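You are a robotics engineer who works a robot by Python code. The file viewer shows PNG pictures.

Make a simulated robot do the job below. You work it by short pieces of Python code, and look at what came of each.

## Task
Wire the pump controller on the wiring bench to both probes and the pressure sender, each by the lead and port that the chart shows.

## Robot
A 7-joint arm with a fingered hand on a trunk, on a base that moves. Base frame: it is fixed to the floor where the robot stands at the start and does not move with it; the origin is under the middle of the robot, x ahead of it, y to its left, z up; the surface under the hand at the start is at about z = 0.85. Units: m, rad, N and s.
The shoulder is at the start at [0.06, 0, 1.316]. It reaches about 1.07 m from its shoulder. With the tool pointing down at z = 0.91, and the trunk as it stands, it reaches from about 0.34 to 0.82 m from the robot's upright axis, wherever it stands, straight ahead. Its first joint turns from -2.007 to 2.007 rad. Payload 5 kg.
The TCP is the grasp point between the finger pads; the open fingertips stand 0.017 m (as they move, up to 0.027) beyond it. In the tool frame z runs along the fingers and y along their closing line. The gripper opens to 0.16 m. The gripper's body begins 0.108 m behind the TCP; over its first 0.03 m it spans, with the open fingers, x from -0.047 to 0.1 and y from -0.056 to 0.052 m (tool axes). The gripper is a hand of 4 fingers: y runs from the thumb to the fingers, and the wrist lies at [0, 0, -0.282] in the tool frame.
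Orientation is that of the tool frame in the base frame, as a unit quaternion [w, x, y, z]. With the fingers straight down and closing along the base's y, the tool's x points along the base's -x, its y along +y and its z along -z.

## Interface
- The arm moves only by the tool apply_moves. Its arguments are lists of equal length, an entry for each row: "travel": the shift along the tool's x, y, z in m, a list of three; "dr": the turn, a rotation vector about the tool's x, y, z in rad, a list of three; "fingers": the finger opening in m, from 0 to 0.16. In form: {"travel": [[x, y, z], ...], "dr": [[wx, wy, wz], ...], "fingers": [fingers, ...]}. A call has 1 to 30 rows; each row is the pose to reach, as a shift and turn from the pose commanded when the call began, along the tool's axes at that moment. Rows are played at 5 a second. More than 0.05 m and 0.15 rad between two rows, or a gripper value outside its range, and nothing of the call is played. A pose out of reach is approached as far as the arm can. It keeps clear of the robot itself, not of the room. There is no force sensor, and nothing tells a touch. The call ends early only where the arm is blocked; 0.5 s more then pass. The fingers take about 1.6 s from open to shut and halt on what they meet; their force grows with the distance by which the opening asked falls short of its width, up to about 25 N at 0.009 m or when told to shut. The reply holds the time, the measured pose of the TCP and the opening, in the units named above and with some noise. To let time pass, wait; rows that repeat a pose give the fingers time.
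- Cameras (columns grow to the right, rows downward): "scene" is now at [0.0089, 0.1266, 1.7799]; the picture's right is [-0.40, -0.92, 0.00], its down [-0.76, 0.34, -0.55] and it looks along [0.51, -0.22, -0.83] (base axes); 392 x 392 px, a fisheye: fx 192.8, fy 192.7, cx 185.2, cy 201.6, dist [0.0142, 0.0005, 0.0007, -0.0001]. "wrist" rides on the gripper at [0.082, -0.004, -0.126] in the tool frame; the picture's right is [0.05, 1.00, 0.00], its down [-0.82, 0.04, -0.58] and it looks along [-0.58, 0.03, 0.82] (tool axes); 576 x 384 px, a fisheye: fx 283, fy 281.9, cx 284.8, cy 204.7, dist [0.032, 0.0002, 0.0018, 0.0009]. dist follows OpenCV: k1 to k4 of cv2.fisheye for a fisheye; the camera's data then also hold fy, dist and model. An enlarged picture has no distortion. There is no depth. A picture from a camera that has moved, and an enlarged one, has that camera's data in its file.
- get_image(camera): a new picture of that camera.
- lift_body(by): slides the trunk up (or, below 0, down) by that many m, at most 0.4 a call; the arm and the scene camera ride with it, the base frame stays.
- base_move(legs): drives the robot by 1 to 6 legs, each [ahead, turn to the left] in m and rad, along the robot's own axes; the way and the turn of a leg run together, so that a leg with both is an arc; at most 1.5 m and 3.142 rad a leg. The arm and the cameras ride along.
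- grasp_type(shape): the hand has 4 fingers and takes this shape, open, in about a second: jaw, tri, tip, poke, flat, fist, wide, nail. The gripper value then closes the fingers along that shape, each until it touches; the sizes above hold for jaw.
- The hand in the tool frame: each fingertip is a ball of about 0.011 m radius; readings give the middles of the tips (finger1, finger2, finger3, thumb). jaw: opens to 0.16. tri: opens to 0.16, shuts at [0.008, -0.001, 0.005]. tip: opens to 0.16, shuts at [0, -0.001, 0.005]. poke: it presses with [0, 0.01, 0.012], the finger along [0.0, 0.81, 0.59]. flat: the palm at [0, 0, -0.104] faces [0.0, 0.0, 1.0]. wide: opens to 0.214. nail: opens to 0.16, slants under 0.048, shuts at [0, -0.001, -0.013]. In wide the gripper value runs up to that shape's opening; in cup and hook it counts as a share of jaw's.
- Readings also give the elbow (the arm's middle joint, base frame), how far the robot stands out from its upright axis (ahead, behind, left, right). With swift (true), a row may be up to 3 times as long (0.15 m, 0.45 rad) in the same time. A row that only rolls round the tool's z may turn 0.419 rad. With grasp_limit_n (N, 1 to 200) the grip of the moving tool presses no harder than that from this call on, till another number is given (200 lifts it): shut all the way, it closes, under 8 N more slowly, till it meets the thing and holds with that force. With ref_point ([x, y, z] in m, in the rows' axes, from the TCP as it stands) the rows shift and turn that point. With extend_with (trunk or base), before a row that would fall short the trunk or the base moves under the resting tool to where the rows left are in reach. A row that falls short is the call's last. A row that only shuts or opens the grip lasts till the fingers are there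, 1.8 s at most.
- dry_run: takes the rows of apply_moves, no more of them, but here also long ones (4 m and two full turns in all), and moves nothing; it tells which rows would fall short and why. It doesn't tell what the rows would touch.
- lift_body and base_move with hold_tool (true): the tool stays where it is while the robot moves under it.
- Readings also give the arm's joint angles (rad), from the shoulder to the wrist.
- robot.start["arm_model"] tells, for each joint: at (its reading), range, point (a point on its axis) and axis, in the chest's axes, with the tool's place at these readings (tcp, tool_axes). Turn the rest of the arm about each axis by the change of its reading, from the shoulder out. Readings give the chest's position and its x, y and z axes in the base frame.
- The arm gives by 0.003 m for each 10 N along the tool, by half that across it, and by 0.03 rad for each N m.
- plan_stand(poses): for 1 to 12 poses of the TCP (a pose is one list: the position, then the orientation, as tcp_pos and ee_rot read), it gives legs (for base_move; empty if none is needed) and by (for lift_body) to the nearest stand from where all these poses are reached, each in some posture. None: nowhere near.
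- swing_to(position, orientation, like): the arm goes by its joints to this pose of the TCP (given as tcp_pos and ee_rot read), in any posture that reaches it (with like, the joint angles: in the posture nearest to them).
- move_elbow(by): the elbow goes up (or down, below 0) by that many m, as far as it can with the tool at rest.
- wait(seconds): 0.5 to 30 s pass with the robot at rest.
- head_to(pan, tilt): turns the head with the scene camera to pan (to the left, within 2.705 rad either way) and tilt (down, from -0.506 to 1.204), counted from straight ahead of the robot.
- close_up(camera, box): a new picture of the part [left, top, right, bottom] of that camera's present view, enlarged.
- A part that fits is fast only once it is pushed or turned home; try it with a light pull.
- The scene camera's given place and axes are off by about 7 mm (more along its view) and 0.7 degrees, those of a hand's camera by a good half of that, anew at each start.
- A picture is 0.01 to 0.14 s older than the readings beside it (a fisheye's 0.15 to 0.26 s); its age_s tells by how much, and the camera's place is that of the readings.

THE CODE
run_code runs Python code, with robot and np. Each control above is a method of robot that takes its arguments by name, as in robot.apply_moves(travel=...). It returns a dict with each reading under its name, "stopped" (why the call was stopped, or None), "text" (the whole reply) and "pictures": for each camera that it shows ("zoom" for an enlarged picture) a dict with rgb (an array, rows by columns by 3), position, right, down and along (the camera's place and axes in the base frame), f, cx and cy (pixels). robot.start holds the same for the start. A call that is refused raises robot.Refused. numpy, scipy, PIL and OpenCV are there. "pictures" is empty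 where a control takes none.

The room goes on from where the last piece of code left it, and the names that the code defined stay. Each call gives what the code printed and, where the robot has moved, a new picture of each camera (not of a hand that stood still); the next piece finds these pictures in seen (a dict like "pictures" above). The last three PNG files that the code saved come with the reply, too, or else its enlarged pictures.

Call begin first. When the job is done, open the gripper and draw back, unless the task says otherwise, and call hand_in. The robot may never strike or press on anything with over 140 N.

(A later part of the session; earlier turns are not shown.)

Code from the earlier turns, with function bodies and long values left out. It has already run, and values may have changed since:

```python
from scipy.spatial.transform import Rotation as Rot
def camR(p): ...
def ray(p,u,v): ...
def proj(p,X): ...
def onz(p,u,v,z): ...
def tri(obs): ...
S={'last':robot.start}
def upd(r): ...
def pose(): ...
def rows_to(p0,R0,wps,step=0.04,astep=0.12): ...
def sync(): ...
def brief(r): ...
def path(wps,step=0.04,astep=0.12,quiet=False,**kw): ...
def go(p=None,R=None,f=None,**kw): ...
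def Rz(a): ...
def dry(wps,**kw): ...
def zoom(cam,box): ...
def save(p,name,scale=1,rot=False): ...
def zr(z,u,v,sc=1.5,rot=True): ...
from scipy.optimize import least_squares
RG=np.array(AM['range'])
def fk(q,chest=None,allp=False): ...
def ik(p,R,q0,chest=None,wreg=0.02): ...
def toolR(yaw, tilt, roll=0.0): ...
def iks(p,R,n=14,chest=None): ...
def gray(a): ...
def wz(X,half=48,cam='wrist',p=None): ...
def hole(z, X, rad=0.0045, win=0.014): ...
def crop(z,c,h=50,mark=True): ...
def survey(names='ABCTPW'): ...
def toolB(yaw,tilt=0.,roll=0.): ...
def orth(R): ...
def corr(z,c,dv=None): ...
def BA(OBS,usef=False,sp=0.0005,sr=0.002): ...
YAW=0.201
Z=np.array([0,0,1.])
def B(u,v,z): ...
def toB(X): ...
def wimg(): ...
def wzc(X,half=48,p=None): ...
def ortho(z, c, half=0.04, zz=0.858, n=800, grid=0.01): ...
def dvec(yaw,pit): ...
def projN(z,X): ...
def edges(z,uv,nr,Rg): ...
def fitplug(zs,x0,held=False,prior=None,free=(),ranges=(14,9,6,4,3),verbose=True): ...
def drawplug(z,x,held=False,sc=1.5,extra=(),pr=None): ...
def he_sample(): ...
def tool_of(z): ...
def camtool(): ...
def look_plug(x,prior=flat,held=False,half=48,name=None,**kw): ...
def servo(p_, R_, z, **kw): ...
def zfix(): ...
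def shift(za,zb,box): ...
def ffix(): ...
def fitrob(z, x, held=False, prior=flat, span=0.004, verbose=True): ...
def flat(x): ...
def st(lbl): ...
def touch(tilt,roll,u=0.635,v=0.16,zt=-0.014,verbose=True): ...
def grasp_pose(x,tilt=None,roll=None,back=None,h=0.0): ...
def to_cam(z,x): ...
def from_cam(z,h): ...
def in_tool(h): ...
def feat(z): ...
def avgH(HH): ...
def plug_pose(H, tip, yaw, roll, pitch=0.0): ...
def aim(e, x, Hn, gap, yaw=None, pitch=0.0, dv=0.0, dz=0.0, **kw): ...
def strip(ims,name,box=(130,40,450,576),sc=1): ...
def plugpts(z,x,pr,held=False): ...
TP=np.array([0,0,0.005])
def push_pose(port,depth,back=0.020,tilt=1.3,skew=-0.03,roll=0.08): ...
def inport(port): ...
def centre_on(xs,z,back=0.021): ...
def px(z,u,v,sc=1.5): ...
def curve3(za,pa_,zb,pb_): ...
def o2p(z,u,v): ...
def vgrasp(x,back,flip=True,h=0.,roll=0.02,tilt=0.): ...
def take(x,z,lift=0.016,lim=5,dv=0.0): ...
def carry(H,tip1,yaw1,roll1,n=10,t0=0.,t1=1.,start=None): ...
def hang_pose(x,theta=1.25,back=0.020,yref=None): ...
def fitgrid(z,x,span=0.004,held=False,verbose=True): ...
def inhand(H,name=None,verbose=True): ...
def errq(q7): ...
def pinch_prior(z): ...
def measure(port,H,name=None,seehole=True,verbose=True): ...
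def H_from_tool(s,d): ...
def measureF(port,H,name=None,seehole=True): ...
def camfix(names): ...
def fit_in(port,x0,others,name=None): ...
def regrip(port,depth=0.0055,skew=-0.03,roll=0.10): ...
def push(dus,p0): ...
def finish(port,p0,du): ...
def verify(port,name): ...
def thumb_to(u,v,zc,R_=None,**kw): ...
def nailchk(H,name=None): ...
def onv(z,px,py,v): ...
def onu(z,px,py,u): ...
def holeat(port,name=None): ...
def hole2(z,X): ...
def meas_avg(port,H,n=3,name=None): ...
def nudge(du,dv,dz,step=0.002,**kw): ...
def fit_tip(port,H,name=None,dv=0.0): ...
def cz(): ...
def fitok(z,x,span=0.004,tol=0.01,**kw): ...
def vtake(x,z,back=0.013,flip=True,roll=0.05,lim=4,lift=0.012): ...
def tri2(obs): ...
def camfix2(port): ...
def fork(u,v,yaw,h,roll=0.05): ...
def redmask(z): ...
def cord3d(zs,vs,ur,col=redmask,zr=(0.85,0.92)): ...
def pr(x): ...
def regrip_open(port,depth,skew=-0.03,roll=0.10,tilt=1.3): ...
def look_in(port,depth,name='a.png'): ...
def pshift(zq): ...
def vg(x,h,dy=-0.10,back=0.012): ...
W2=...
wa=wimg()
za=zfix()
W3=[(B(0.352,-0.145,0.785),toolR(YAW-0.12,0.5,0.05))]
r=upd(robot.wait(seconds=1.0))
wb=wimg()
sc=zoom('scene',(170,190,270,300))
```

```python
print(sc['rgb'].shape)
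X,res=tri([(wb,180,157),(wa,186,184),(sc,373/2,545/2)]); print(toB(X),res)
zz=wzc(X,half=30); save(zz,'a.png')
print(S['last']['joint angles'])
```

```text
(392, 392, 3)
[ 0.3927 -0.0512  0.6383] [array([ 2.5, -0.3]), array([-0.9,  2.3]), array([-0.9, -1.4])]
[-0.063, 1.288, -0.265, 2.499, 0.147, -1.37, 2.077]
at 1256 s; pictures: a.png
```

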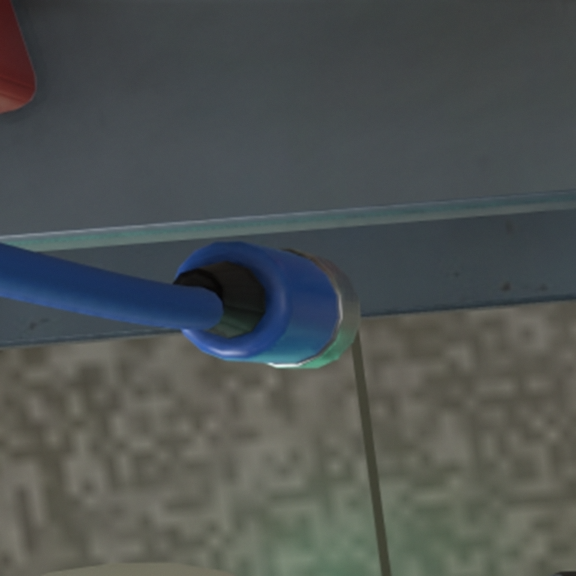

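```python
W4=[(B(0.358,-0.16,0.82),toolR(YAW-0.15,0.3,0.05)),(B(0.365,-0.18,0.875),toolR(YAW-0.15,0.12,0.05)),(B(0.42,-0.19,0.94),toolR(YAW-0.1,0.0,0.0))]
print(dry(W4))
for p_,R_ in W4: print([np.round(toB(p_+R_@np.array(ft)),3) for ft in S['last']['fingertips']], 'cam',np.round(toB(p_+R_@np.array([0.1,0,-0.108])),3))
print(dry(W4+[(B(0.42,-0.19,0.94),toolR(YAW+a,0,0)) for a in (0.8,1.6,2.4,3.1)]))
```

```text
every row is in reach
fingertips at the last pose, as now bent (base frame): [[0.493, -0.224, 0.953], [0.454, -0.138, 0.949], [0.433, -0.231, 0.954], [0.447, -0.066, 0.951]]
[array([ 0.364, -0.284,  0.849]), array([ 0.35 , -0.195,  0.831]), array([ 0.307, -0.278,  0.832]), array([ 0.36 , -0.121,  0.829])] cam [ 0.422 -0.163  0.953]
[array([ 0.374, -0.305,  0.899]), array([ 0.359, -0.215,  0.886]), array([ 0.316, -0.298,  0.892]), array([ 0.369, -0.141,  0.884])] cam [ 0.451 -0.187  0.994]
[array([ 0.437, -0.316,  0.954]), array([ 0.416, -0.226,  0.949]), array([ 0.378, -0.311,  0.955]), array([ 0.423, -0.152,  0.951])] cam [ 0.52  -0.2    1.048]
every row is in reach
fingertips at the last pose, as now bent (base frame): [[0.402, 0.014, 0.953], [0.445, -0.069, 0.949], [0.461, 0.025, 0.954], [0.457, -0.141, 0.951]]
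at 1256 s; pictures: scene, wrist
```

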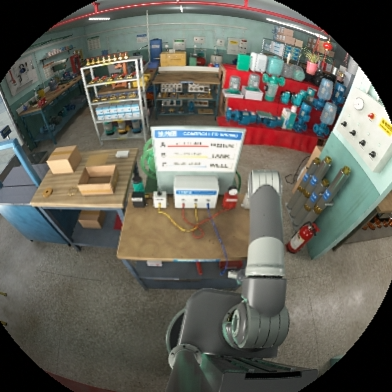

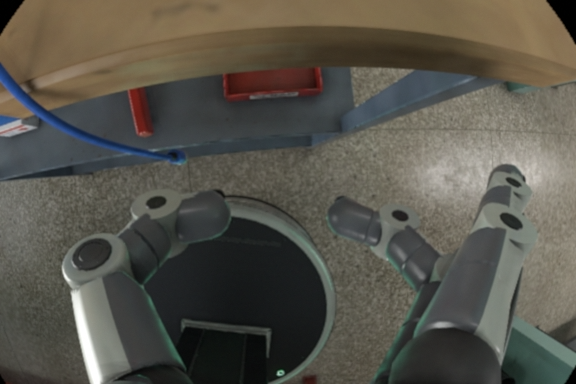

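```python
r=path(W4[:1],step=0.02,astep=0.1); r=upd(robot.wait(seconds=0.6)); wc=wimg(); zc=wzc(X,half=40,p=wc)
r=path(W4[1:],step=0.025,astep=0.1); 
r=upd(robot.grasp_type(shape='tip')); S['f']=0.16
r=go(f=0.04)
r=path([(B(0.42,-0.19,0.94),toolR(YAW+a,0,0)) for a in (0.8,1.6,2.4,3.1)],astep=0.14); print(r['joint angles'],r['fingertips'])
save(zc,'a.png')
```

```text
t 1256.9 pos [ 0.3838 -0.0861  0.8205] err(mm) [ 1.1 -0.8  0.5] rot err [ 0.002  0.002 -0.002] w 0.0496 stopped None
t 1261.6 pos [ 0.4505 -0.104   0.9392] err(mm) [ 1.  -1.7 -0.8] rot err [ 0.002  0.002 -0.001] w 0.0496 stopped None
t 1266.2 pos [ 0.4504 -0.1039  0.9388] err(mm) [ 0.9 -1.6 -1.2] rot err [ 0.002  0.    -0.001] w 0.0396 stopped None
t 1271.7 pos [ 0.4507 -0.1037  0.9392] err(mm) [ 1.2 -1.4 -0.8] rot err [0.006 0.    0.003] w 0.0397 stopped None
[1.016, 0.846, 0.841, 2.241, -1.396, 0.74, -1.175] [[0.03, 0.125, -0.0142], [-0.0002, 0.0293, 0.006], [-0.0305, 0.1242, -0.0141], [0.0, -0.0336, 0.0037]]
at 1272 s; pictures: scene, wrist, a.png
```

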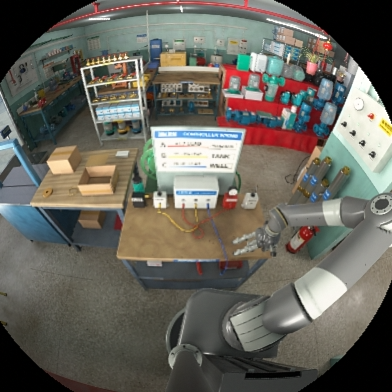

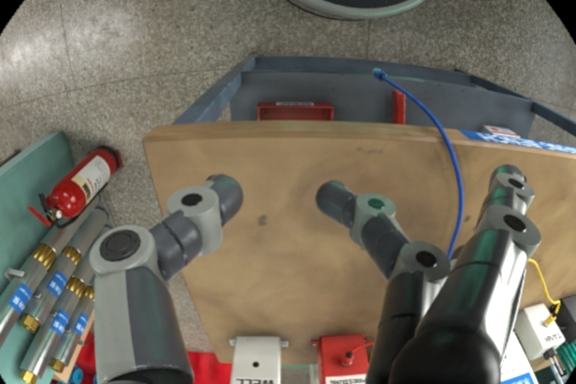

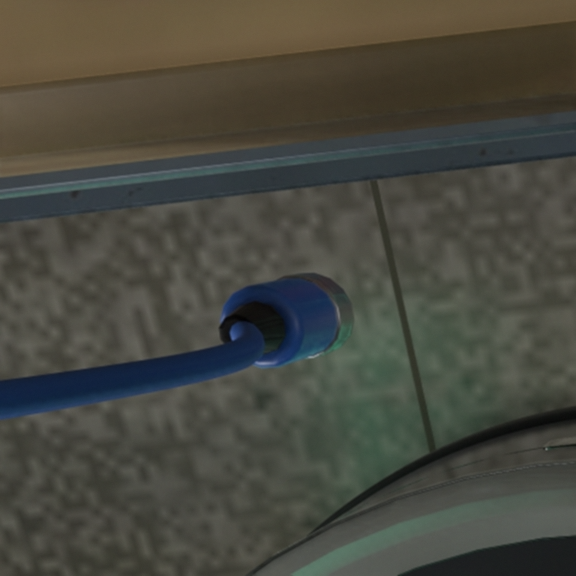

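```python
wd=wimg(); zd=wzc(X,half=30,p=wd); save(zd,'a.png')
zs=zoom('scene',(200,215,250,275)); save(zs,'s.png',1.5)
X2,res=tri([(wd,378,73),(zc,300,317),(zz,290,308)]); print(toB(X2),res)
```

```text
[ 0.3925 -0.0495  0.6432] [array([-0.8, -0.1]), array([-1.8,  1.4]), array([-7. , -1.2])]
at 1277 s; pictures: a.png, s.png
```

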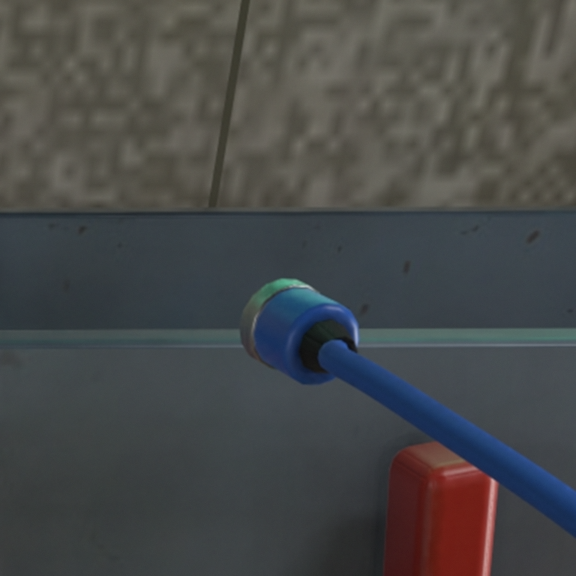

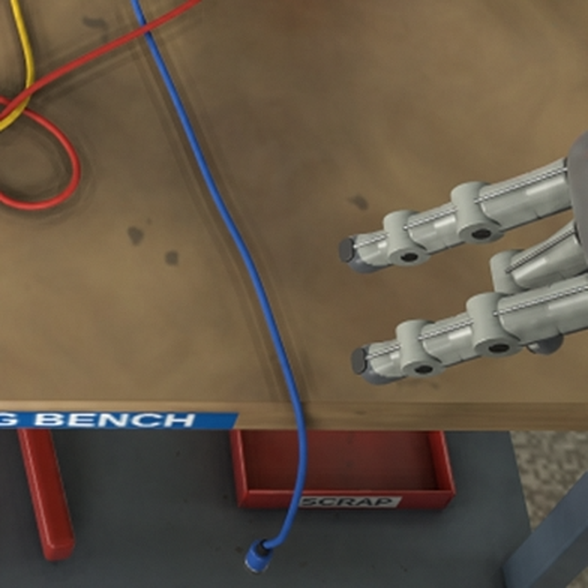

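```python
def bluepts(p,box=None,thr=40):
    a=np.asarray(p['rgb']).astype(int); m=(a[...,2]-a[...,0]>thr)&(a[...,2]-a[...,1]>25)
    if box is not None:
        mm=np.zeros_like(m); mm[box[1]:box[3],box[0]:box[2]]=True; m&=mm
    return m
from scipy.ndimage import distance_transform_edt as edt
views=[(zs,(100,0,230,392)),(wd,(365,60,462,260)),(wb,(0,60,195,170)),(wc,(0,0,260,260))]
DT=[]
for p,bx in views:
    m=bluepts(p,bx); DT.append(edt(~m)-edt(m))
for zz_ in np.arange(0.66,0.86,0.02):
    best=None
    for u in np.arange(0.37,0.43,0.001):
        for v in np.arange(-0.10,-0.03,0.001):
            Xp=B(u,v,zz_); c=0
            for (p,bx),D_ in zip(views[:3],DT):
                q=proj(p,Xp); i,j=int(round(q[1])),int(round(q[0]))
                c+= (D_[i,j]+3)**2 if 0<=i<D_.shape[0] and 0<=j<D_.shape[1] else 25
            if best is None or c<best[0]: best=(c,u,v)
    print(round(zz_,2),np.round(best,3))
```

```text
0.66 [ 1.059  0.392 -0.057]
0.68 [ 1.197  0.389 -0.061]
0.7 [10.515  0.389 -0.058]
0.72 [ 5.029  0.389 -0.06 ]
0.74 [ 4.029  0.389 -0.058]
0.76 [ 3.098  0.39  -0.058]
0.78 [ 0.584  0.392 -0.056]
0.8 [ 1.95   0.394 -0.054]
0.82 [ 1.61   0.398 -0.051]
0.84 [ 1.613  0.406 -0.047]
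at 1277 s; pictures: none, as the robot has not moved
```

```python
xh=np.r_[B(0.3925,-0.052,0.640),YAW,-1.55]
a=0.15; YR=B(-np.sin(a),np.cos(a),0)
ph,Rh,n_=hang_pose(xh,1.12,0.020,YR); print(toB(ph),toB(n_),TP)
W5=[(B(0.345,-0.15,0.93),toolR(YAW+3.2,-0.1,0)),(B(0.335,-0.10,0.85),toolR(YAW+3.25,-0.2,0)),(B(0.335,-0.075,0.76),toolR(YAW+3.28,-0.35,0)),(ph+n_*0.05+Z*0.01,Rh)]
print(dry(W5))
for p_,R_ in W5: print([np.round(toB(p_+R_@np.array(ft)),3) for ft in S['last']['fingertips']], 'palm',np.round(toB(p_+R_@np.array([-0.05,0,-0.108])),3),'cam',np.round(toB(p_+R_@np.array([0.1,0,-0.126])),3))
```

```text
[ 0.3898 -0.0523  0.6645] [-0.9886 -0.1494 -0.0206] [0.    0.    0.005]
would fall short: row 2, 3, 4 (row 2: joint 4 at its end (1 is at the shoulder); short by 0.059 m and 0.07 rad; another posture of the arm reaches the last pose; with extend_with the robot looks for a place from which the rows are in reach)
fingertips at the last pose, as now bent (base frame): [[0.272, 0.115, 0.672], [0.339, 0.038, 0.667], [0.323, 0.132, 0.699], [0.36, -0.022, 0.669]]
[array([ 0.306, -0.027,  0.941]), array([ 0.344, -0.121,  0.924]), array([ 0.367, -0.024,  0.947]), array([ 0.347, -0.184,  0.926])] palm [ 0.384 -0.148  1.042] cam [ 0.233 -0.157  1.045]
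[array([0.289, 0.021, 0.858]), array([ 0.333, -0.071,  0.844]), array([0.348, 0.026, 0.87 ]), array([ 0.339, -0.133,  0.846])] palm [ 0.362 -0.097  0.966] cam [ 0.213 -0.113  0.954]
[array([0.285, 0.044, 0.763]), array([ 0.333, -0.046,  0.754]), array([0.341, 0.051, 0.784]), array([ 0.341, -0.108,  0.757])] palm [ 0.345 -0.074  0.879] cam [ 0.199 -0.094  0.844]
[array([0.289, 0.059, 0.672]), array([ 0.339, -0.03 ,  0.668]), array([0.342, 0.066, 0.699]), array([ 0.347, -0.093,  0.67 ])] palm [ 0.336 -0.06   0.792] cam [ 0.196 -0.081  0.74 ]
at 1282 s; pictures: scene, wrist
```

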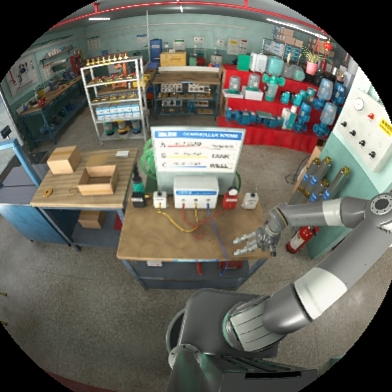

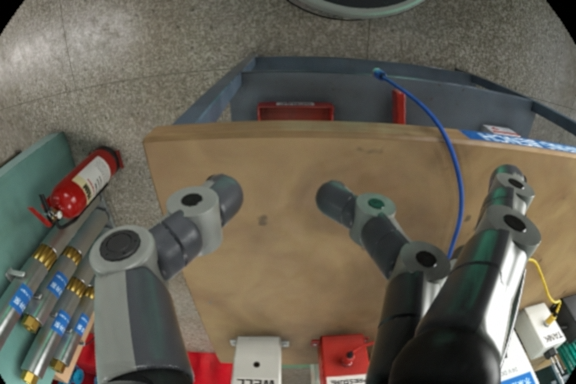

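```python
W5=[(B(0.35,-0.17,0.92),toolR(YAW+3.3,0.0,0)),(B(0.347,-0.15,0.83),toolR(YAW+3.35,-0.03,0)),(B(0.345,-0.11,0.75),toolR(YAW+3.33,-0.15,0)),(B(0.345,-0.075,0.69),toolR(YAW+3.30,-0.33,0)),(ph+n_*0.045+Z*0.005,Rh)]
print(dry(W5))
for p_,R_ in W5: print([np.round(toB(p_+R_@np.array(ft)),3) for ft in S['last']['fingertips']], 'palm',np.round(toB(p_+R_@np.array([-0.05,0,-0.108])),3),'cam',np.round(toB(p_+R_@np.array([0.1,0,-0.126])),3),'wrist',np.round(toB(p_+R_@np.array([0,0,-0.282])),3))
```

```text
every row is in reach
fingertips at the last pose, as now bent (base frame): [[0.277, 0.117, 0.667], [0.344, 0.04, 0.662], [0.328, 0.134, 0.694], [0.364, -0.02, 0.664]]
[array([ 0.301, -0.051,  0.934]), array([ 0.346, -0.141,  0.914]), array([ 0.361, -0.043,  0.934]), array([ 0.355, -0.203,  0.916])] palm [ 0.399 -0.162  1.028] cam [ 0.251 -0.186  1.046] wrist [ 0.35  -0.17   1.202]
[array([ 0.291, -0.034,  0.843]), array([ 0.341, -0.121,  0.824]), array([ 0.351, -0.022,  0.845]), array([ 0.354, -0.183,  0.826])] palm [ 0.393 -0.14   0.939] cam [ 0.246 -0.171  0.953] wrist [ 0.339 -0.152  1.112]
[array([0.29 , 0.007, 0.76 ]), array([ 0.341, -0.081,  0.744]), array([0.349, 0.017, 0.768]), array([ 0.352, -0.143,  0.746])] palm [ 0.378 -0.104  0.864] cam [ 0.229 -0.132  0.86 ] wrist [ 0.304 -0.118  1.029]
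[array([0.293, 0.043, 0.694]), array([ 0.342, -0.046,  0.684]), array([0.349, 0.051, 0.713]), array([ 0.351, -0.108,  0.686])] palm [ 0.357 -0.073  0.808] cam [ 0.211 -0.096  0.777] wrist [ 0.255 -0.089  0.957]
[array([0.294, 0.06 , 0.667]), array([ 0.344, -0.03 ,  0.663]), array([0.347, 0.067, 0.695]), array([ 0.352, -0.092,  0.665])] palm [ 0.341 -0.059  0.787] cam [ 0.201 -0.081  0.735] wrist [ 0.219 -0.077  0.92 ]
at 1286 s; pictures: scene, wrist
```

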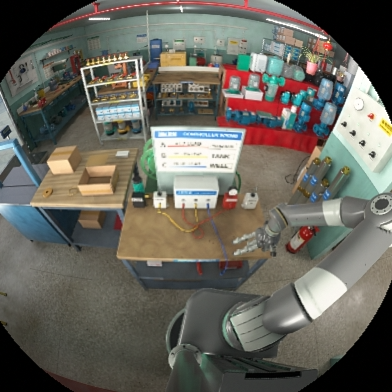

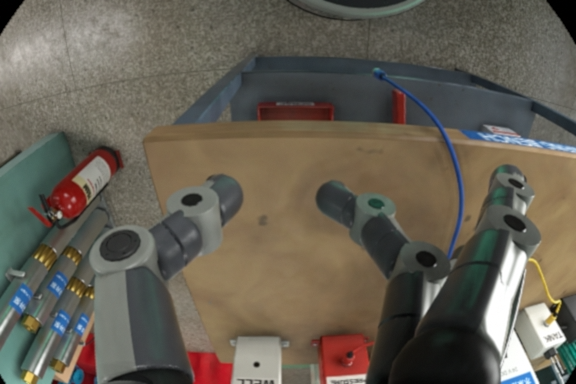

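```python
r=path(W5[:3],step=0.02,astep=0.1); print(r['elbow'],r['joint angles'])
r=upd(robot.wait(seconds=0.5)); w1=wimg(); z1=wzc(xh[:3]+Z*0.012,half=40,p=w1); save(z1,'a.png')
if not r['stopped']:
    r=path(W5[3:],step=0.015,astep=0.08); r=upd(robot.wait(seconds=0.7)); print(r['elbow'],r['joint angles'])
    w2=wimg(); z2=wzc(xh[:3]+Z*0.012,half=40,p=w2); save(drawplug(z2,xh,False),'b.png')
```

```text
t 1292.9 pos [ 0.36   -0.0416  0.7488] err(mm) [-0.  -2.7 -1.2] rot err [0.    0.003 0.   ] w 0.0397 stopped None
[0.2914, -0.3112, 1.3284] [0.986, 1.384, 0.569, 2.347, -2.698, 0.838, -0.459]
t 1297.1 pos [ 0.3595 -0.0271  0.7272] err(mm) [  9.3 -38.2  58.7] rot err [-0.084  0.24   0.024] w 0.0397 stopped None
[0.1843, -0.3597, 1.2165] [1.304, 1.691, 0.681, 2.328, -2.861, 1.11, -0.843]
at 1300 s; pictures: scene, wrist, a.png, b.png
```

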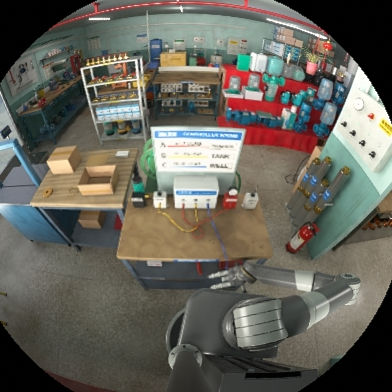

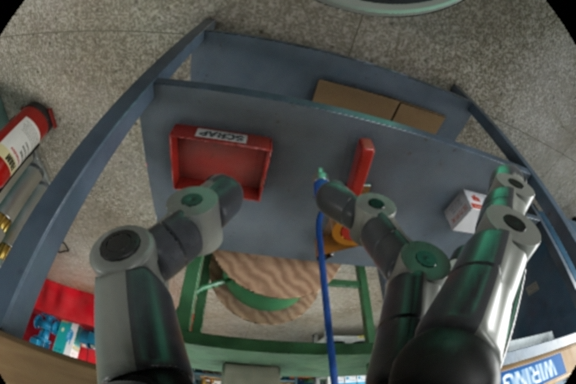

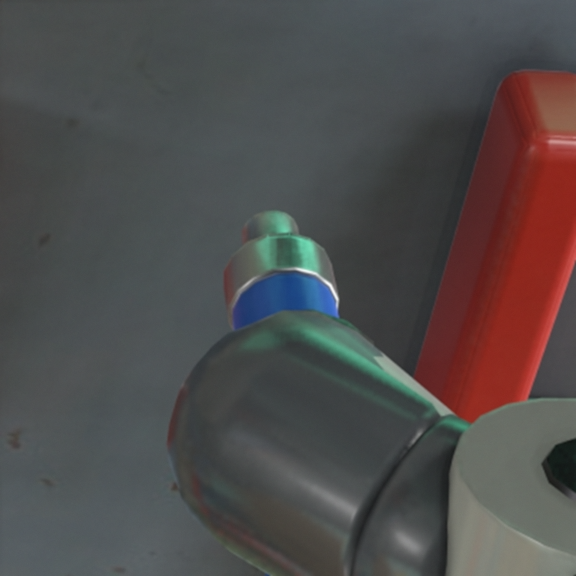

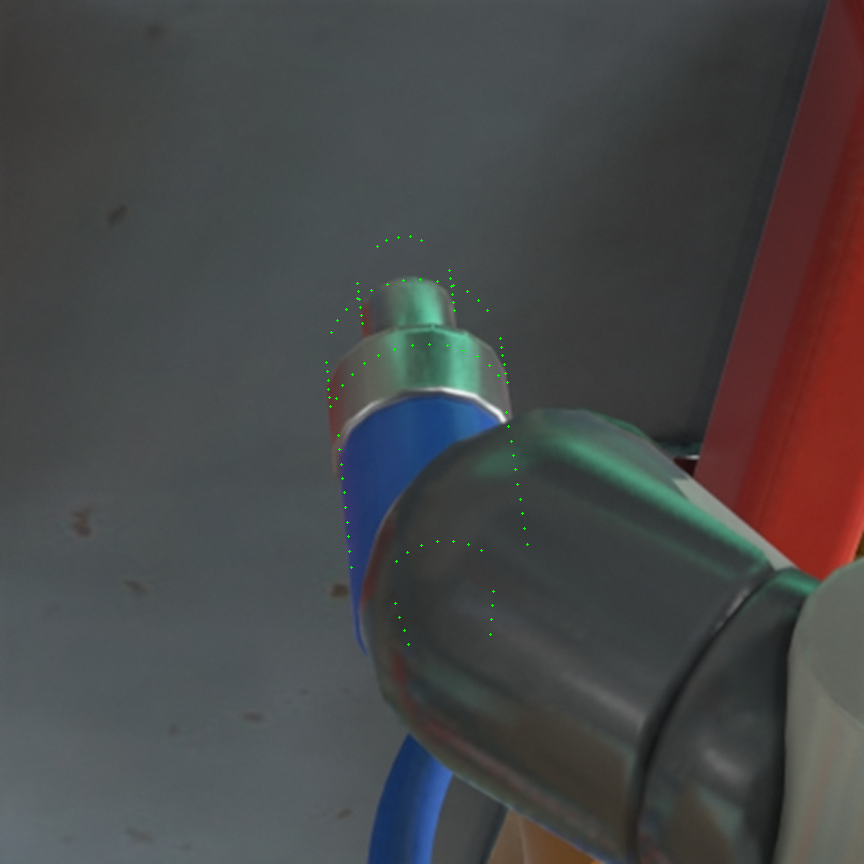

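```python
print(r['text']); sync()
am=robot.start['arm_model']; print(am)
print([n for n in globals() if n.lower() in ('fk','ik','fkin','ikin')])
```

```text
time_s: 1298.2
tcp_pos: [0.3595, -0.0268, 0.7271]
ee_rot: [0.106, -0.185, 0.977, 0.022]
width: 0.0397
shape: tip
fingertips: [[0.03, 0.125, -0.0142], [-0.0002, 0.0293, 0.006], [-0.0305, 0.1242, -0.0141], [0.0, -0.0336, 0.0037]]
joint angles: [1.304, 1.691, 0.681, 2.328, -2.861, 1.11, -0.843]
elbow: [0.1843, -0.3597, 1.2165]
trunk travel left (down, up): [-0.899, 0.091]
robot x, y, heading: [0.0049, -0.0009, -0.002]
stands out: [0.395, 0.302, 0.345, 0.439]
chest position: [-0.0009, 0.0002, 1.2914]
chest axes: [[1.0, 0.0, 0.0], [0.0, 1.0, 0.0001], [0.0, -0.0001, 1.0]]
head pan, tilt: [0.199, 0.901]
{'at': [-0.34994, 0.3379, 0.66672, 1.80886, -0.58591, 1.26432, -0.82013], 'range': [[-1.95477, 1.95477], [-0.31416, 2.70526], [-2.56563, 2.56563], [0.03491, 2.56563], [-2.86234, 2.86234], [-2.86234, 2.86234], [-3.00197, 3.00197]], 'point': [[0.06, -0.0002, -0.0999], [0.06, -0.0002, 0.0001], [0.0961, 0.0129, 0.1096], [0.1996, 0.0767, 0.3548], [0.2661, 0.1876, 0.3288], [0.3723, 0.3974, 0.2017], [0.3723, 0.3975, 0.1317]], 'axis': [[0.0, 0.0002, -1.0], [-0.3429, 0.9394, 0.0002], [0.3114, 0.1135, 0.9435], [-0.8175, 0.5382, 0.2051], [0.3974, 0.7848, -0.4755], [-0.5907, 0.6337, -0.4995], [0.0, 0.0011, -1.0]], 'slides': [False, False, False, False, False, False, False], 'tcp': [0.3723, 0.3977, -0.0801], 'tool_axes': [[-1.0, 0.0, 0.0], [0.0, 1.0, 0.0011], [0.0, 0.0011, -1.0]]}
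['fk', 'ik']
at 1300 s; pictures: none, as the robot has not moved
```

```python
def family(p,R,n=60,seed=0):
    rng=np.random.default_rng(seed); out=[]
    for q3 in (-0.9,-0.6,-0.3,0,0.3,0.6,0.9):
        sols=[]
        for k in range(10):
            q0=RG[:,0]+(RG[:,1]-RG[:,0])*rng.random(7); q0[1]=1.3; q0[3]=2.2; q0[0]=q3
            def f(q):
                pp,RR=fk(q); return np.r_[(pp-p)*10,Rot.from_matrix(RR@R.T).as_rotvec()*3,(q[2]-q3)]
            s=least_squares(f,q0,max_nfev=60); q=(s.x+np.pi)%(2*np.pi)-np.pi
            if np.linalg.norm(s.fun)<1e-3 and q[1]>0 and q[3]>0 and not any(np.abs(q-o).max()<0.05 for o in sols): sols.append(q)
        for q in sols: print(q3,np.round(q,2),'ok' if ((q>RG[:,0])&(q<RG[:,1])).all() else 'LIM','elbow',np.round(fk(q,allp=True)[3],2))
print('grasp'); family(ph,Rh); print('now'); family(*pose())
```

```text
grasp
-0.3 [-2.5   2.51 -0.3   2.18  2.88  1.45 -2.8 ] LIM elbow [-0.09  0.13  0.96]
-0.3 [-0.48  1.61 -0.3   2.18  2.55  1.34  1.55] ok elbow [0.41 0.17 1.24]
0 [-3.06  2.56  0.    2.18  0.59 -1.38  1.49] LIM elbow [-0.12  0.01  0.95]
0 [0.08 1.52 0.   2.18 2.6  1.18 0.98] ok elbow [ 0.45 -0.03  1.27]
0 [ 0.08  1.52  0.    2.18  0.1  -1.18 -1.52] ok elbow [ 0.45 -0.03  1.27]
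0.3 [ 0.64  1.61  0.3   2.18  0.15 -1.05 -2.24] ok elbow [ 0.37 -0.22  1.24]
0.3 [0.64 1.61 0.3  2.18 2.73 1.05 0.34] ok elbow [ 0.37 -0.22  1.24]
0.3 [ 2.66  2.51  0.3   2.18  0.59 -1.29  1.8 ] LIM elbow [-0.11 -0.1   0.96]
0.3 [ 2.66  2.51  0.3   2.18  3.01  1.29 -2.06] LIM elbow [-0.11 -0.1   0.96]
now
-0.6 [-0.72  1.56 -0.6   2.33 -0.26 -1.25 -0.44] ok elbow [0.36 0.24 1.26]
-0.6 [-0.72  1.56 -0.6   2.33  2.19  1.25  2.01] ok elbow [0.36 0.24 1.26]
-0.3 [-2.51  2.64 -0.3   2.33  2.44  2.09 -3.03] LIM elbow [-0.06  0.1   0.93]
-0.3 [-0.23  1.32 -0.3   2.33  2.42  0.9   1.54] ok elbow [0.44 0.08 1.35]
-0.3 [-0.23  1.32 -0.3   2.33 -0.25 -0.9  -1.12] ok elbow [0.44 0.08 1.35]
0 [-2.94  2.68  0.    2.33  2.56  2.07 -2.82] LIM elbow [-0.08  0.03  0.93]
0 [-2.94  2.68  0.    2.33  0.82 -2.07  1.72] LIM elbow [-0.08  0.03  0.93]
0 [0.2  1.25 0.   2.33 2.75 0.73 0.99] ok elbow [ 0.43 -0.08  1.38]
0 [ 0.2   1.25  0.    2.33 -0.02 -0.73 -1.78] ok elbow [ 0.43 -0.08  1.38]
0.3 [ 0.63  1.32  0.3   2.33  0.38 -0.73 -2.5 ] ok elbow [ 0.38 -0.22  1.35]
0.3 [ 0.63  1.32  0.3   2.33 -3.14  0.73  0.27] LIM elbow [ 0.38 -0.22  1.35]
0.3 [ 2.91  2.64  0.3   2.33  0.9  -2.02  1.89] LIM elbow [-0.09 -0.05  0.93]
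0.3 [ 2.91  2.64  0.3   2.33  2.7   2.02 -2.6 ] LIM elbow [-0.09 -0.05  0.93]
0.6 [ 1.13  1.56  0.6   2.33  0.79 -0.97  3.09] LIM elbow [ 0.25 -0.34  1.26]
0.6 [ 1.13  1.56  0.6   2.33 -2.87  0.97 -0.56] LIM elbow [ 0.25 -0.34  1.26]
at 1300 s; pictures: none, as the robot has not moved
```

```python
W6=[W5[2],W5[1],W5[0],(B(0.42,-0.25,1.0),toolR(YAW+3.3,0.0,0)),(B(0.46,-0.30,1.10),toolR(YAW+3.3,0.0,0))]
t=dry(W6); print(t)
if t.startswith('every'):
    r=path(W6,step=0.025,astep=0.1); print(r['joint angles'],r['elbow'])
def trace(wps,q,n=4):
    for p_,R_ in wps:
        def f(qq):
            pp,RR=fk(qq); return np.r_[(pp-p_)*10,Rot.from_matrix(RR@R_.T).as_rotvec()*3,(qq[2]-q[2])]
        s=least_squares(f,q); q=s.x; print(toB(p_),np.round(q,2),round(np.linalg.norm(s.fun),4))
W7=[(B(0.52,-0.30,1.10),toolR(YAW+3.3,-0.55,0)),(B(0.44,-0.28,1.0),toolR(YAW+3.3,-0.45,0)),(B(0.36,-0.27,0.91),toolR(YAW+3.3,-0.3,0)),(B(0.35,-0.22,0.81),toolR(YAW+3.3,-0.3,0)),(B(0.347,-0.15,0.73),toolR(YAW+3.3,-0.35,0)),(B(0.345,-0.08,0.69),toolR(YAW+3.30,-0.4,0)),(ph+n_*0.045+Z*0.005,Rh),(ph,Rh)]
trace(W7,np.array([0.4,0.4,0,2.0,0,-0.7,-1.6]))
```

```text
every row is in reach
fingertips at the last pose, as now bent (base frame): [[0.438, -0.096, 1.115], [0.499, -0.174, 1.094], [0.494, -0.075, 1.114], [0.521, -0.233, 1.096]]
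t 1308.7 pos [ 0.5109 -0.2039  1.0989] err(mm) [ 0.3 -1.8 -1.1] rot err [ 0.006  0.001 -0.003] w 0.0397 stopped None
[1.415, 0.995, 1.403, 1.948, -1.485, 1.461, -1.951] [0.1503, -0.318, 1.4948]
[ 0.52 -0.3   1.1 ] [ 0.58  0.38 -0.    2.13 -1.96 -0.59 -0.1 ] 0.0
[ 0.44 -0.28  1.  ] [ 0.63  0.5  -0.    2.31 -1.67 -0.44 -0.61] 0.0
[ 0.36 -0.27  0.91] [ 0.69  0.67 -0.    2.37 -1.27 -0.31 -1.18] 0.0
[ 0.35 -0.22  0.81] [ 0.61  0.98 -0.    2.36 -0.47 -0.51 -1.83] 0.0
[ 0.347 -0.15   0.73 ] [ 0.47  1.27 -0.    2.32 -0.17 -0.85 -1.85] 0.0
[ 0.345 -0.08   0.69 ] [ 0.24  1.45 -0.    2.29  0.03 -1.12 -1.67] 0.0
[ 0.3454 -0.059   0.6685] [ 0.18  1.57 -0.    2.25  0.1  -1.3  -1.57] 0.0
[ 0.3898 -0.0523  0.6645] [ 0.08  1.52 -0.    2.18  0.1  -1.18 -1.51] 0.0
at 1309 s; pictures: scene, wrist
```

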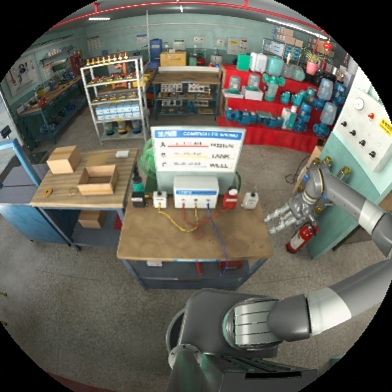

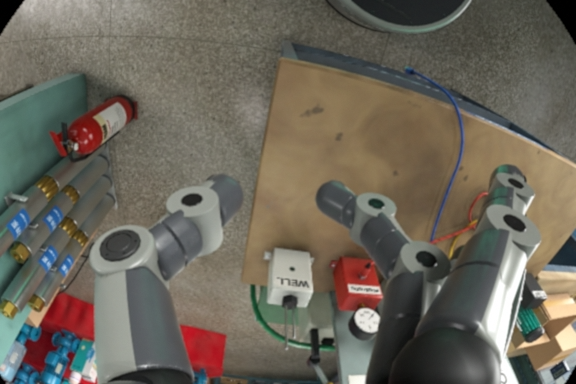

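```python
W7=[(B(0.52,-0.32,1.08),toolR(YAW+3.3,-0.85,0)),(B(0.44,-0.33,0.98),toolR(YAW+3.3,-0.7,0)),(B(0.355,-0.32,0.90),toolR(YAW+3.3,-0.55,0)),(B(0.35,-0.25,0.80),toolR(YAW+3.3,-0.5,0)),(B(0.347,-0.16,0.73),toolR(YAW+3.3,-0.47,0)),(B(0.345,-0.08,0.69),toolR(YAW+3.30,-0.45,0)),(ph+n_*0.045+Z*0.005,Rh),(ph,Rh)]
for q3 in (0,-0.3,0.3):
    print(q3); trace(W7,np.array([0.6+q3,0.5,q3,2.3,-1.2,-0.7,-0.8]))
def solq(p_,R_,q):
    def f(qq):
        pp,RR=fk(qq); return np.r_[(pp-p_)*10,Rot.from_matrix(RR@R_.T).as_rotvec()*3,(qq[2]-q[2])]
    return least_squares(f,q).x
qa=np.array(S['last']['joint angles']); qb=solq(*W7[0],np.array([0.6,0.5,0,2.3,-1.2,-0.7,-0.8]))
for t in np.linspace(0,1,7):
    p_,R_=fk(qa+(qb-qa)*t); print(toB(p_),np.round(toB(R_[:,2]),2),np.round(toB(p_+R_@np.array([0,0.13,0])),2))
```

```text
0
[ 0.52 -0.32  1.08] [ 0.73  0.51 -0.    2.2  -1.29 -0.85 -0.76] 0.0
[ 0.44 -0.33  0.98] [ 0.84  0.67 -0.    2.24 -1.29 -0.75 -1.01] 0.0
[ 0.355 -0.32   0.9  ] [ 0.94  0.8   0.    2.29 -1.22 -0.62 -1.32] 0.0
[ 0.35 -0.25  0.8 ] [ 0.82  1.08  0.    2.31 -0.66 -0.73 -1.77] 0.0
[ 0.347 -0.16   0.73 ] [ 0.6   1.32  0.    2.31 -0.25 -0.99 -1.85] 0.0
[ 0.345 -0.08   0.69 ] [ 0.28  1.48  0.    2.29  0.02 -1.21 -1.67] 0.0
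[ 0.3454 -0.059   0.6685] [ 0.18  1.57  0.    2.25  0.1  -1.3  -1.57] 0.0
[ 0.3898 -0.0523  0.6645] [ 0.08  1.52  0.    2.18  0.1  -1.18 -1.51] 0.0
-0.3
[ 0.52 -0.32  1.08] [ 0.46  0.53 -0.3   2.2  -1.18 -1.01 -0.7 ] 0.0
[ 0.44 -0.33  0.98] [ 0.56  0.69 -0.3   2.24 -1.17 -0.96 -0.92] 0.0
[ 0.355 -0.32   0.9  ] [ 0.64  0.83 -0.3   2.29 -1.11 -0.87 -1.17] 0.0
[ 0.35 -0.25  0.8 ] [ 0.47  1.12 -0.3   2.31 -0.65 -1.02 -1.39] 0.0
[ 0.347 -0.16   0.73 ] [ 0.13  1.39 -0.3   2.31 -0.22 -1.28 -1.28] 0.0
[ 0.345 -0.08   0.69 ] [-0.33  1.58 -0.3   2.29  0.11 -1.44 -0.94] 0.0
[ 0.3454 -0.059   0.6685] [-0.5   1.67 -0.3   2.25  0.25 -1.5  -0.78] 0.0
[ 0.3898 -0.0523  0.6645] [-0.49  1.61 -0.3   2.18  0.16 -1.34 -0.83] 0.0
0.3
[ 0.52 -0.32  1.08] [ 1.    0.53  0.3   2.2  -1.4  -0.69 -0.81] 0.0
[ 0.44 -0.33  0.98] [ 1.12  0.69  0.3   2.24 -1.43 -0.55 -1.08] 0.0
[ 0.355 -0.32   0.9  ] [ 1.24  0.83  0.3   2.29 -1.3  -0.38 -1.48] 0.0
[ 0.35 -0.25  0.8 ] [ 1.18  1.12  0.3   2.31 -0.46 -0.48 -2.32] 0.0
[ 0.347 -0.16   0.73 ] [ 1.07  1.39  0.3   2.31 -0.07 -0.77 -2.53] 0.0
[ 0.345 -0.08   0.69 ] [ 0.89  1.58  0.3   2.29  0.11 -1.03 -2.45] 0.0
[ 0.3454 -0.059   0.6685] [ 0.87  1.67  0.3   2.25  0.11 -1.1  -2.43] 0.0
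[ 0.3898 -0.0523  0.6645] [ 0.64  1.61  0.3   2.18  0.16 -1.06 -2.23] 0.0
[ 0.4596 -0.3018  1.1007] [ 0.  0. -1.] [ 0.44 -0.17  1.1 ]
[ 0.4918 -0.3154  1.0423] [ 0.11 -0.08 -0.99] [ 0.47 -0.19  1.03]
[ 0.5134 -0.3258  1.0042] [ 0.24 -0.11 -0.96] [ 0.5  -0.2   0.98]
[ 0.5262 -0.3331  0.9889] [ 0.38 -0.11 -0.92] [ 0.51 -0.21  0.97]
[ 0.5317 -0.336   0.9974] [ 0.52 -0.06 -0.85] [ 0.52 -0.21  0.98]
[ 0.5302 -0.3324  1.0289] [ 0.64  0.02 -0.77] [ 0.51 -0.2   1.02]
[ 0.52 -0.32  1.08] [ 0.74  0.12 -0.66] [ 0.5  -0.19  1.08]
at 1309 s; pictures: none, as the robot has not moved
```

```python
def R2q(R):
    q=Rot.from_matrix(R).as_quat(); return [float(q[3]),float(q[0]),float(q[1]),float(q[2])]
p_,R_=W7[0]; qb=solq(p_,R_,np.array([0.5,0.5,-0.15,2.3,-1.2,-0.9,-0.8]))
try:
    r=upd(robot.swing_to(position=p_.tolist(),orientation=R2q(R_),like=qb.tolist())); print(r['text']); S['cmd']=(p_,R_)
except robot.Refused as e: print('refused',e)
```

```text
time_s: 1317.9
tcp_pos: [0.5732, -0.2098, 1.0809]
ee_rot: [0.406, -0.161, 0.897, 0.071]
width: 0.0397
shape: tip
fingertips: [[0.03, 0.125, -0.0142], [-0.0002, 0.0293, 0.006], [-0.03, 0.1254, -0.0151], [0.0, -0.0336, 0.0037]]
joint angles: [0.6, 0.517, -0.147, 2.201, -1.23, -0.925, -0.738]
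elbow: [0.241, -0.1334, 1.6044]
trunk travel left (down, up): [-0.899, 0.091]
robot x, y, heading: [0.0049, -0.0009, -0.002]
stands out: [0.61, 0.302, 0.345, 0.345]
chest position: [-0.0003, -0.0005, 1.29]
chest axes: [[1.0, 0.0, -0.0001], [0.0, 1.0, 0.0], [0.0001, 0.0, 1.0]]
head pan, tilt: [0.199, 0.901]
at 1318 s; pictures: scene, wrist
```

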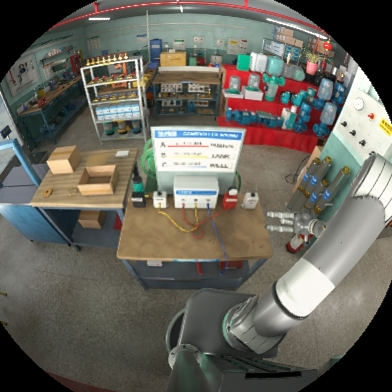

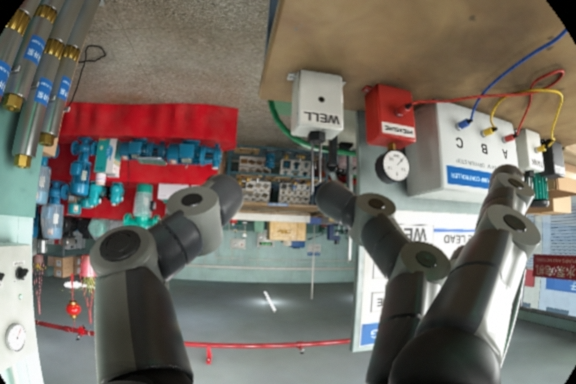

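```python
sync()
for p_,R_ in W7[1:7]: print([np.round(toB(p_+R_@np.array(ft)),3) for ft in S['last']['fingertips']], 'palm',np.round(toB(p_+R_@np.array([-0.05,0,-0.108])),3),'cam',np.round(toB(p_+R_@np.array([0.1,0,-0.126])),3))
t=dry(W7[1:7]); print(t)
if t.startswith('every'):
  for wp in W7[1:7]:
    r=path([wp],step=0.022,astep=0.1); print(r['joint angles'])
    if r['stopped'] or np.linalg.norm(pose()[0]-wp[0])>0.006 or r['joint angles'][5]>-0.3: sync(); print('halt'); break
r=upd(robot.wait(seconds=0.7))
w2=wimg(); z2=wzc(xh[:3]+Z*0.014,half=44,p=w2); save(drawplug(z2,xh,False),'b.png')
```

```text
[array([ 0.389, -0.212,  0.972]), array([ 0.439, -0.3  ,  0.976]), array([ 0.433, -0.204,  1.011]), array([ 0.448, -0.363,  0.977])] palm [ 0.409 -0.335  1.095] cam [ 0.284 -0.355  1.012]
[array([ 0.303, -0.202,  0.896]), array([ 0.354, -0.291,  0.895]), array([ 0.353, -0.193,  0.929]), array([ 0.362, -0.353,  0.897])] palm [ 0.341 -0.322  1.018] cam [ 0.206 -0.344  0.955]
[array([ 0.298, -0.132,  0.798]), array([ 0.348, -0.221,  0.795]), array([ 0.349, -0.123,  0.828]), array([ 0.357, -0.283,  0.797])] palm [ 0.342 -0.251  0.919] cam [ 0.204 -0.273  0.863]
[array([ 0.295, -0.042,  0.729]), array([ 0.345, -0.131,  0.725]), array([ 0.347, -0.033,  0.757]), array([ 0.354, -0.193,  0.727])] palm [ 0.343 -0.161  0.849] cam [ 0.203 -0.183  0.797]
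[array([0.293, 0.038, 0.69 ]), array([ 0.343, -0.051,  0.685]), array([0.345, 0.047, 0.717]), array([ 0.352, -0.113,  0.687])] palm [ 0.343 -0.08   0.809] cam [ 0.202 -0.103  0.76 ]
[array([0.294, 0.06 , 0.667]), array([ 0.344, -0.03 ,  0.663]), array([0.346, 0.068, 0.695]), array([ 0.352, -0.092,  0.665])] palm [ 0.341 -0.059  0.787] cam [ 0.201 -0.081  0.735]
every row is in reach
fingertips at the last pose, as now bent (base frame): [[0.274, 0.117, 0.668], [0.341, 0.04, 0.663], [0.324, 0.135, 0.696], [0.362, -0.019, 0.665]]
t 1324.2 pos [ 0.4963 -0.2371  0.9798] err(mm) [-0.7 -1.6 -0.2] rot err [ 0.001 -0.002  0.009] w 0.0397 stopped None
[0.642, 0.688, -0.222, 2.232, -1.216, -0.908, -0.942]
t 1326.1 pos [ 0.4117 -0.2427  0.8999] err(mm) [-0.  -0.  -0.1] rot err [ 0.004 -0.007  0.003] w 0.0397 stopped None
[0.663, 0.834, -0.286, 2.288, -1.119, -0.871, -1.18]
t 1328.1 pos [ 0.3917 -0.1754  0.7991] err(mm) [-1.2 -0.3 -0.9] rot err [-0.    -0.001  0.008] w 0.0397 stopped None
[0.581, 1.101, -0.208, 2.306, -0.672, -0.929, -1.508]
t 1330.2 pos [ 0.3701 -0.0884  0.7292] err(mm) [-1.9 -0.9 -0.8] rot err [ 0.006 -0.003  0.008] w 0.0397 stopped None
[0.468, 1.333, -0.098, 2.309, -0.283, -1.077, -1.674]
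t 1332.1 pos [ 0.3504 -0.0103  0.6895] err(mm) [-3.6 -0.8 -0.5] rot err [ 0.    -0.007  0.005] w 0.0397 stopped None
[0.356, 1.52, 0.03, 2.269, 0.014, -1.196, -1.752]
t 1333.3 pos [0.3461 0.0114 0.6672] err(mm) [-4.1  0.3 -1.3] rot err [ 0.003 -0.001  0.004] w 0.0397 stopped None
[0.339, 1.6, 0.066, 2.222, 0.079, -1.251, -1.759]
at 1336 s; pictures: scene, wrist, b.png
```

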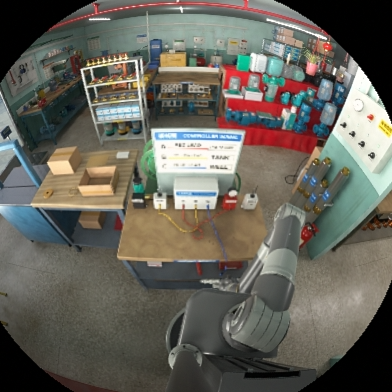

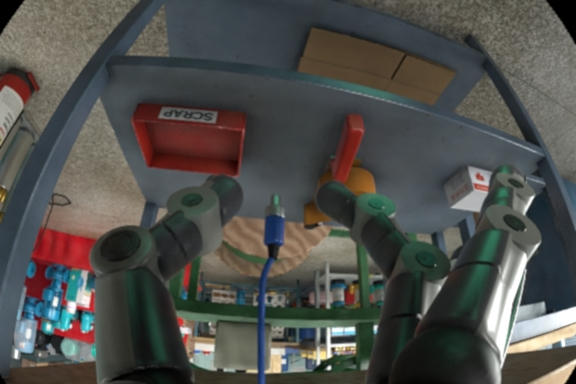

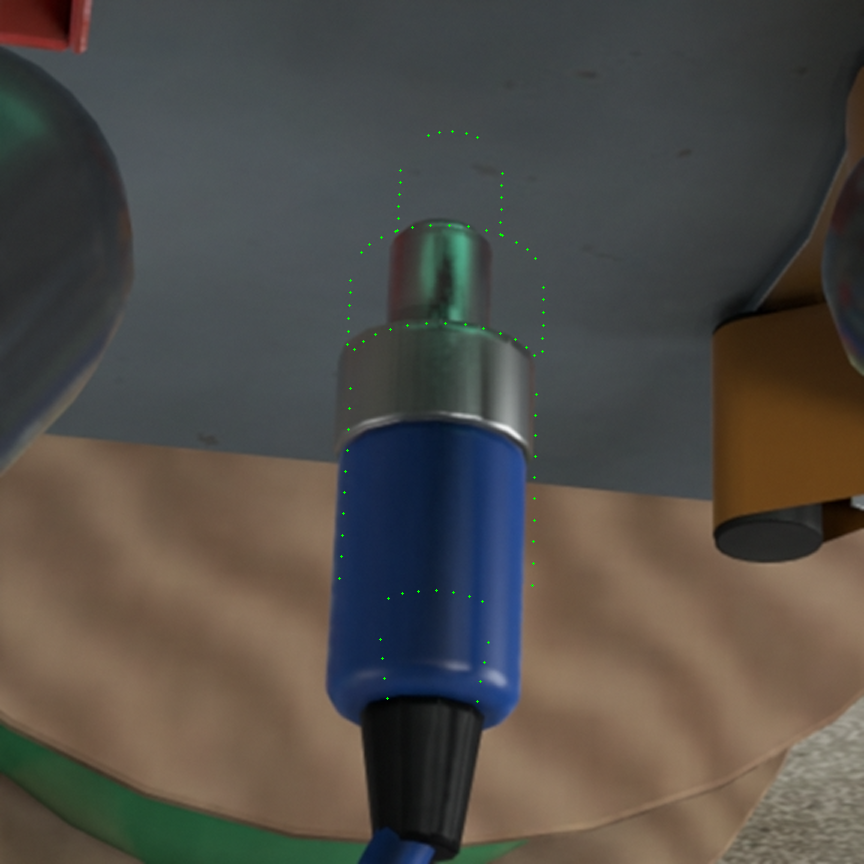

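```python
x0=xh.copy(); x0[2]+=0.009
xh2=fitgrid(z2,x0,span=0.004); print(np.round(toB(dvec(xh2[3],xh2[4])),3)); save(drawplug(z2,xh2,False),'b.png')
ph,Rh,n_=hang_pose(xh2,1.14,0.020,YR); print(toB(ph),toB(n_),toB(Rh[:,2]),'palm',toB(ph+Rh@np.array([-0.047,0,-0.108])))
print('cam tool',toB(tool_of(z2)[0]),'meas',toB(pose()[0]),'cmd',toB(S['cmd'][0]))
```

```text
shoulder(uvz) [ 0.3943 -0.0522  0.647 ] yaw-bench -1.954 pitch -1.573 med res 0.52 n 83 sd [   0.4    0.1    0.2 2392.4    3.5] {}
[ 0.001  0.002 -1.   ]
[ 0.3923 -0.0526  0.6716] [-0.9888 -0.1494 -0.0012] [ 0.4137  0.0644 -0.9081] palm [ 0.3898 -0.0532  0.7893]
cam tool [ 0.3451 -0.0574  0.6682] meas [ 0.3417 -0.058   0.6674] cmd [ 0.3454 -0.059   0.6685]
at 1336 s; pictures: b.png
```

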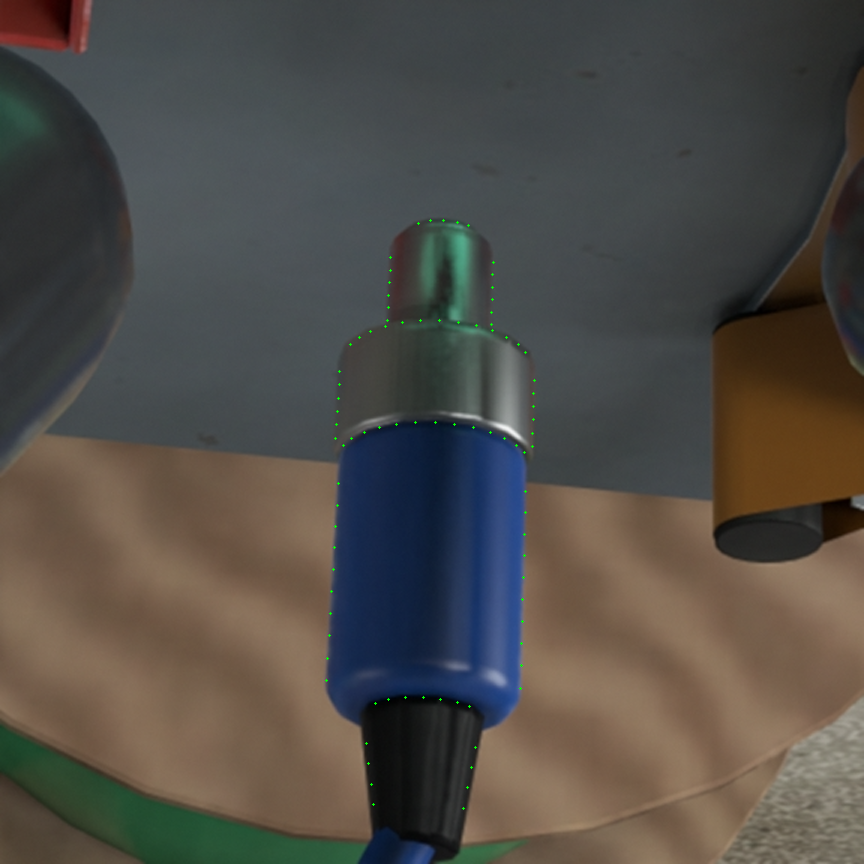

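```python
servo(ph+n_*0.015,Rh,z2,f=0.03,step=0.008); r=upd(robot.wait(seconds=0.7))
z=feat(zfix()); xh3=fitgrid(z,xh2,span=0.003); print(np.round(toB(dvec(xh3[3],xh3[4])),3)); save(drawplug(z,xh3,False),'a.png',0.7)
assert np.linalg.norm(xh3[:3]-xh2[:3])<0.006
ph,Rh,n_=hang_pose(xh3,1.14,0.020,YR)
servo(ph,Rh,z,f=0.026,step=0.005); r=upd(robot.wait(seconds=0.8))
z=feat(zfix()); xh4=fitgrid(z,xh3,span=0.004); print(np.round(toB(dvec(xh4[3],xh4[4])),3)); save(drawplug(z,xh4,False),'b.png')
d=centre_on(xh4,z,0.020); print('centre',np.round(toB(d)*1000,1),'in tool',np.round(S['cmd'][1].T@d*1000,1))
```

```text
t 1341.3 pos [0.3798 0.0205 0.6728] err(mm) [-1.5  0.4  0.9] rot err [ 0.005 -0.004  0.006] w 0.0311 stopped None
shoulder(uvz) [ 0.3929 -0.0526  0.6465] yaw-bench 0.319 pitch -1.582 med res 0.26 n 80 sd [  0.4   0.1   0.3 164.4   6.2] {}
[-0.01  -0.003 -1.   ]
t 1345.3 pos [0.3938 0.0255 0.6713] err(mm) [-1.4 -0.2  0.2] rot err [0.007 0.006 0.006] w 0.0241 stopped None
shoulder(uvz) [ 0.394  -0.0526  0.6479] yaw-bench -2.912 pitch -1.557 med res 0.61 n 82 sd [  0.4   0.1   0.3 128.1   5.7] {}
[-0.014 -0.003 -1.   ]
centre [-0.1 -0.3 -0.4] in tool [ 0.3 -0.3  0.3]
at 1347 s; pictures: scene, wrist, a.png, b.png
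```

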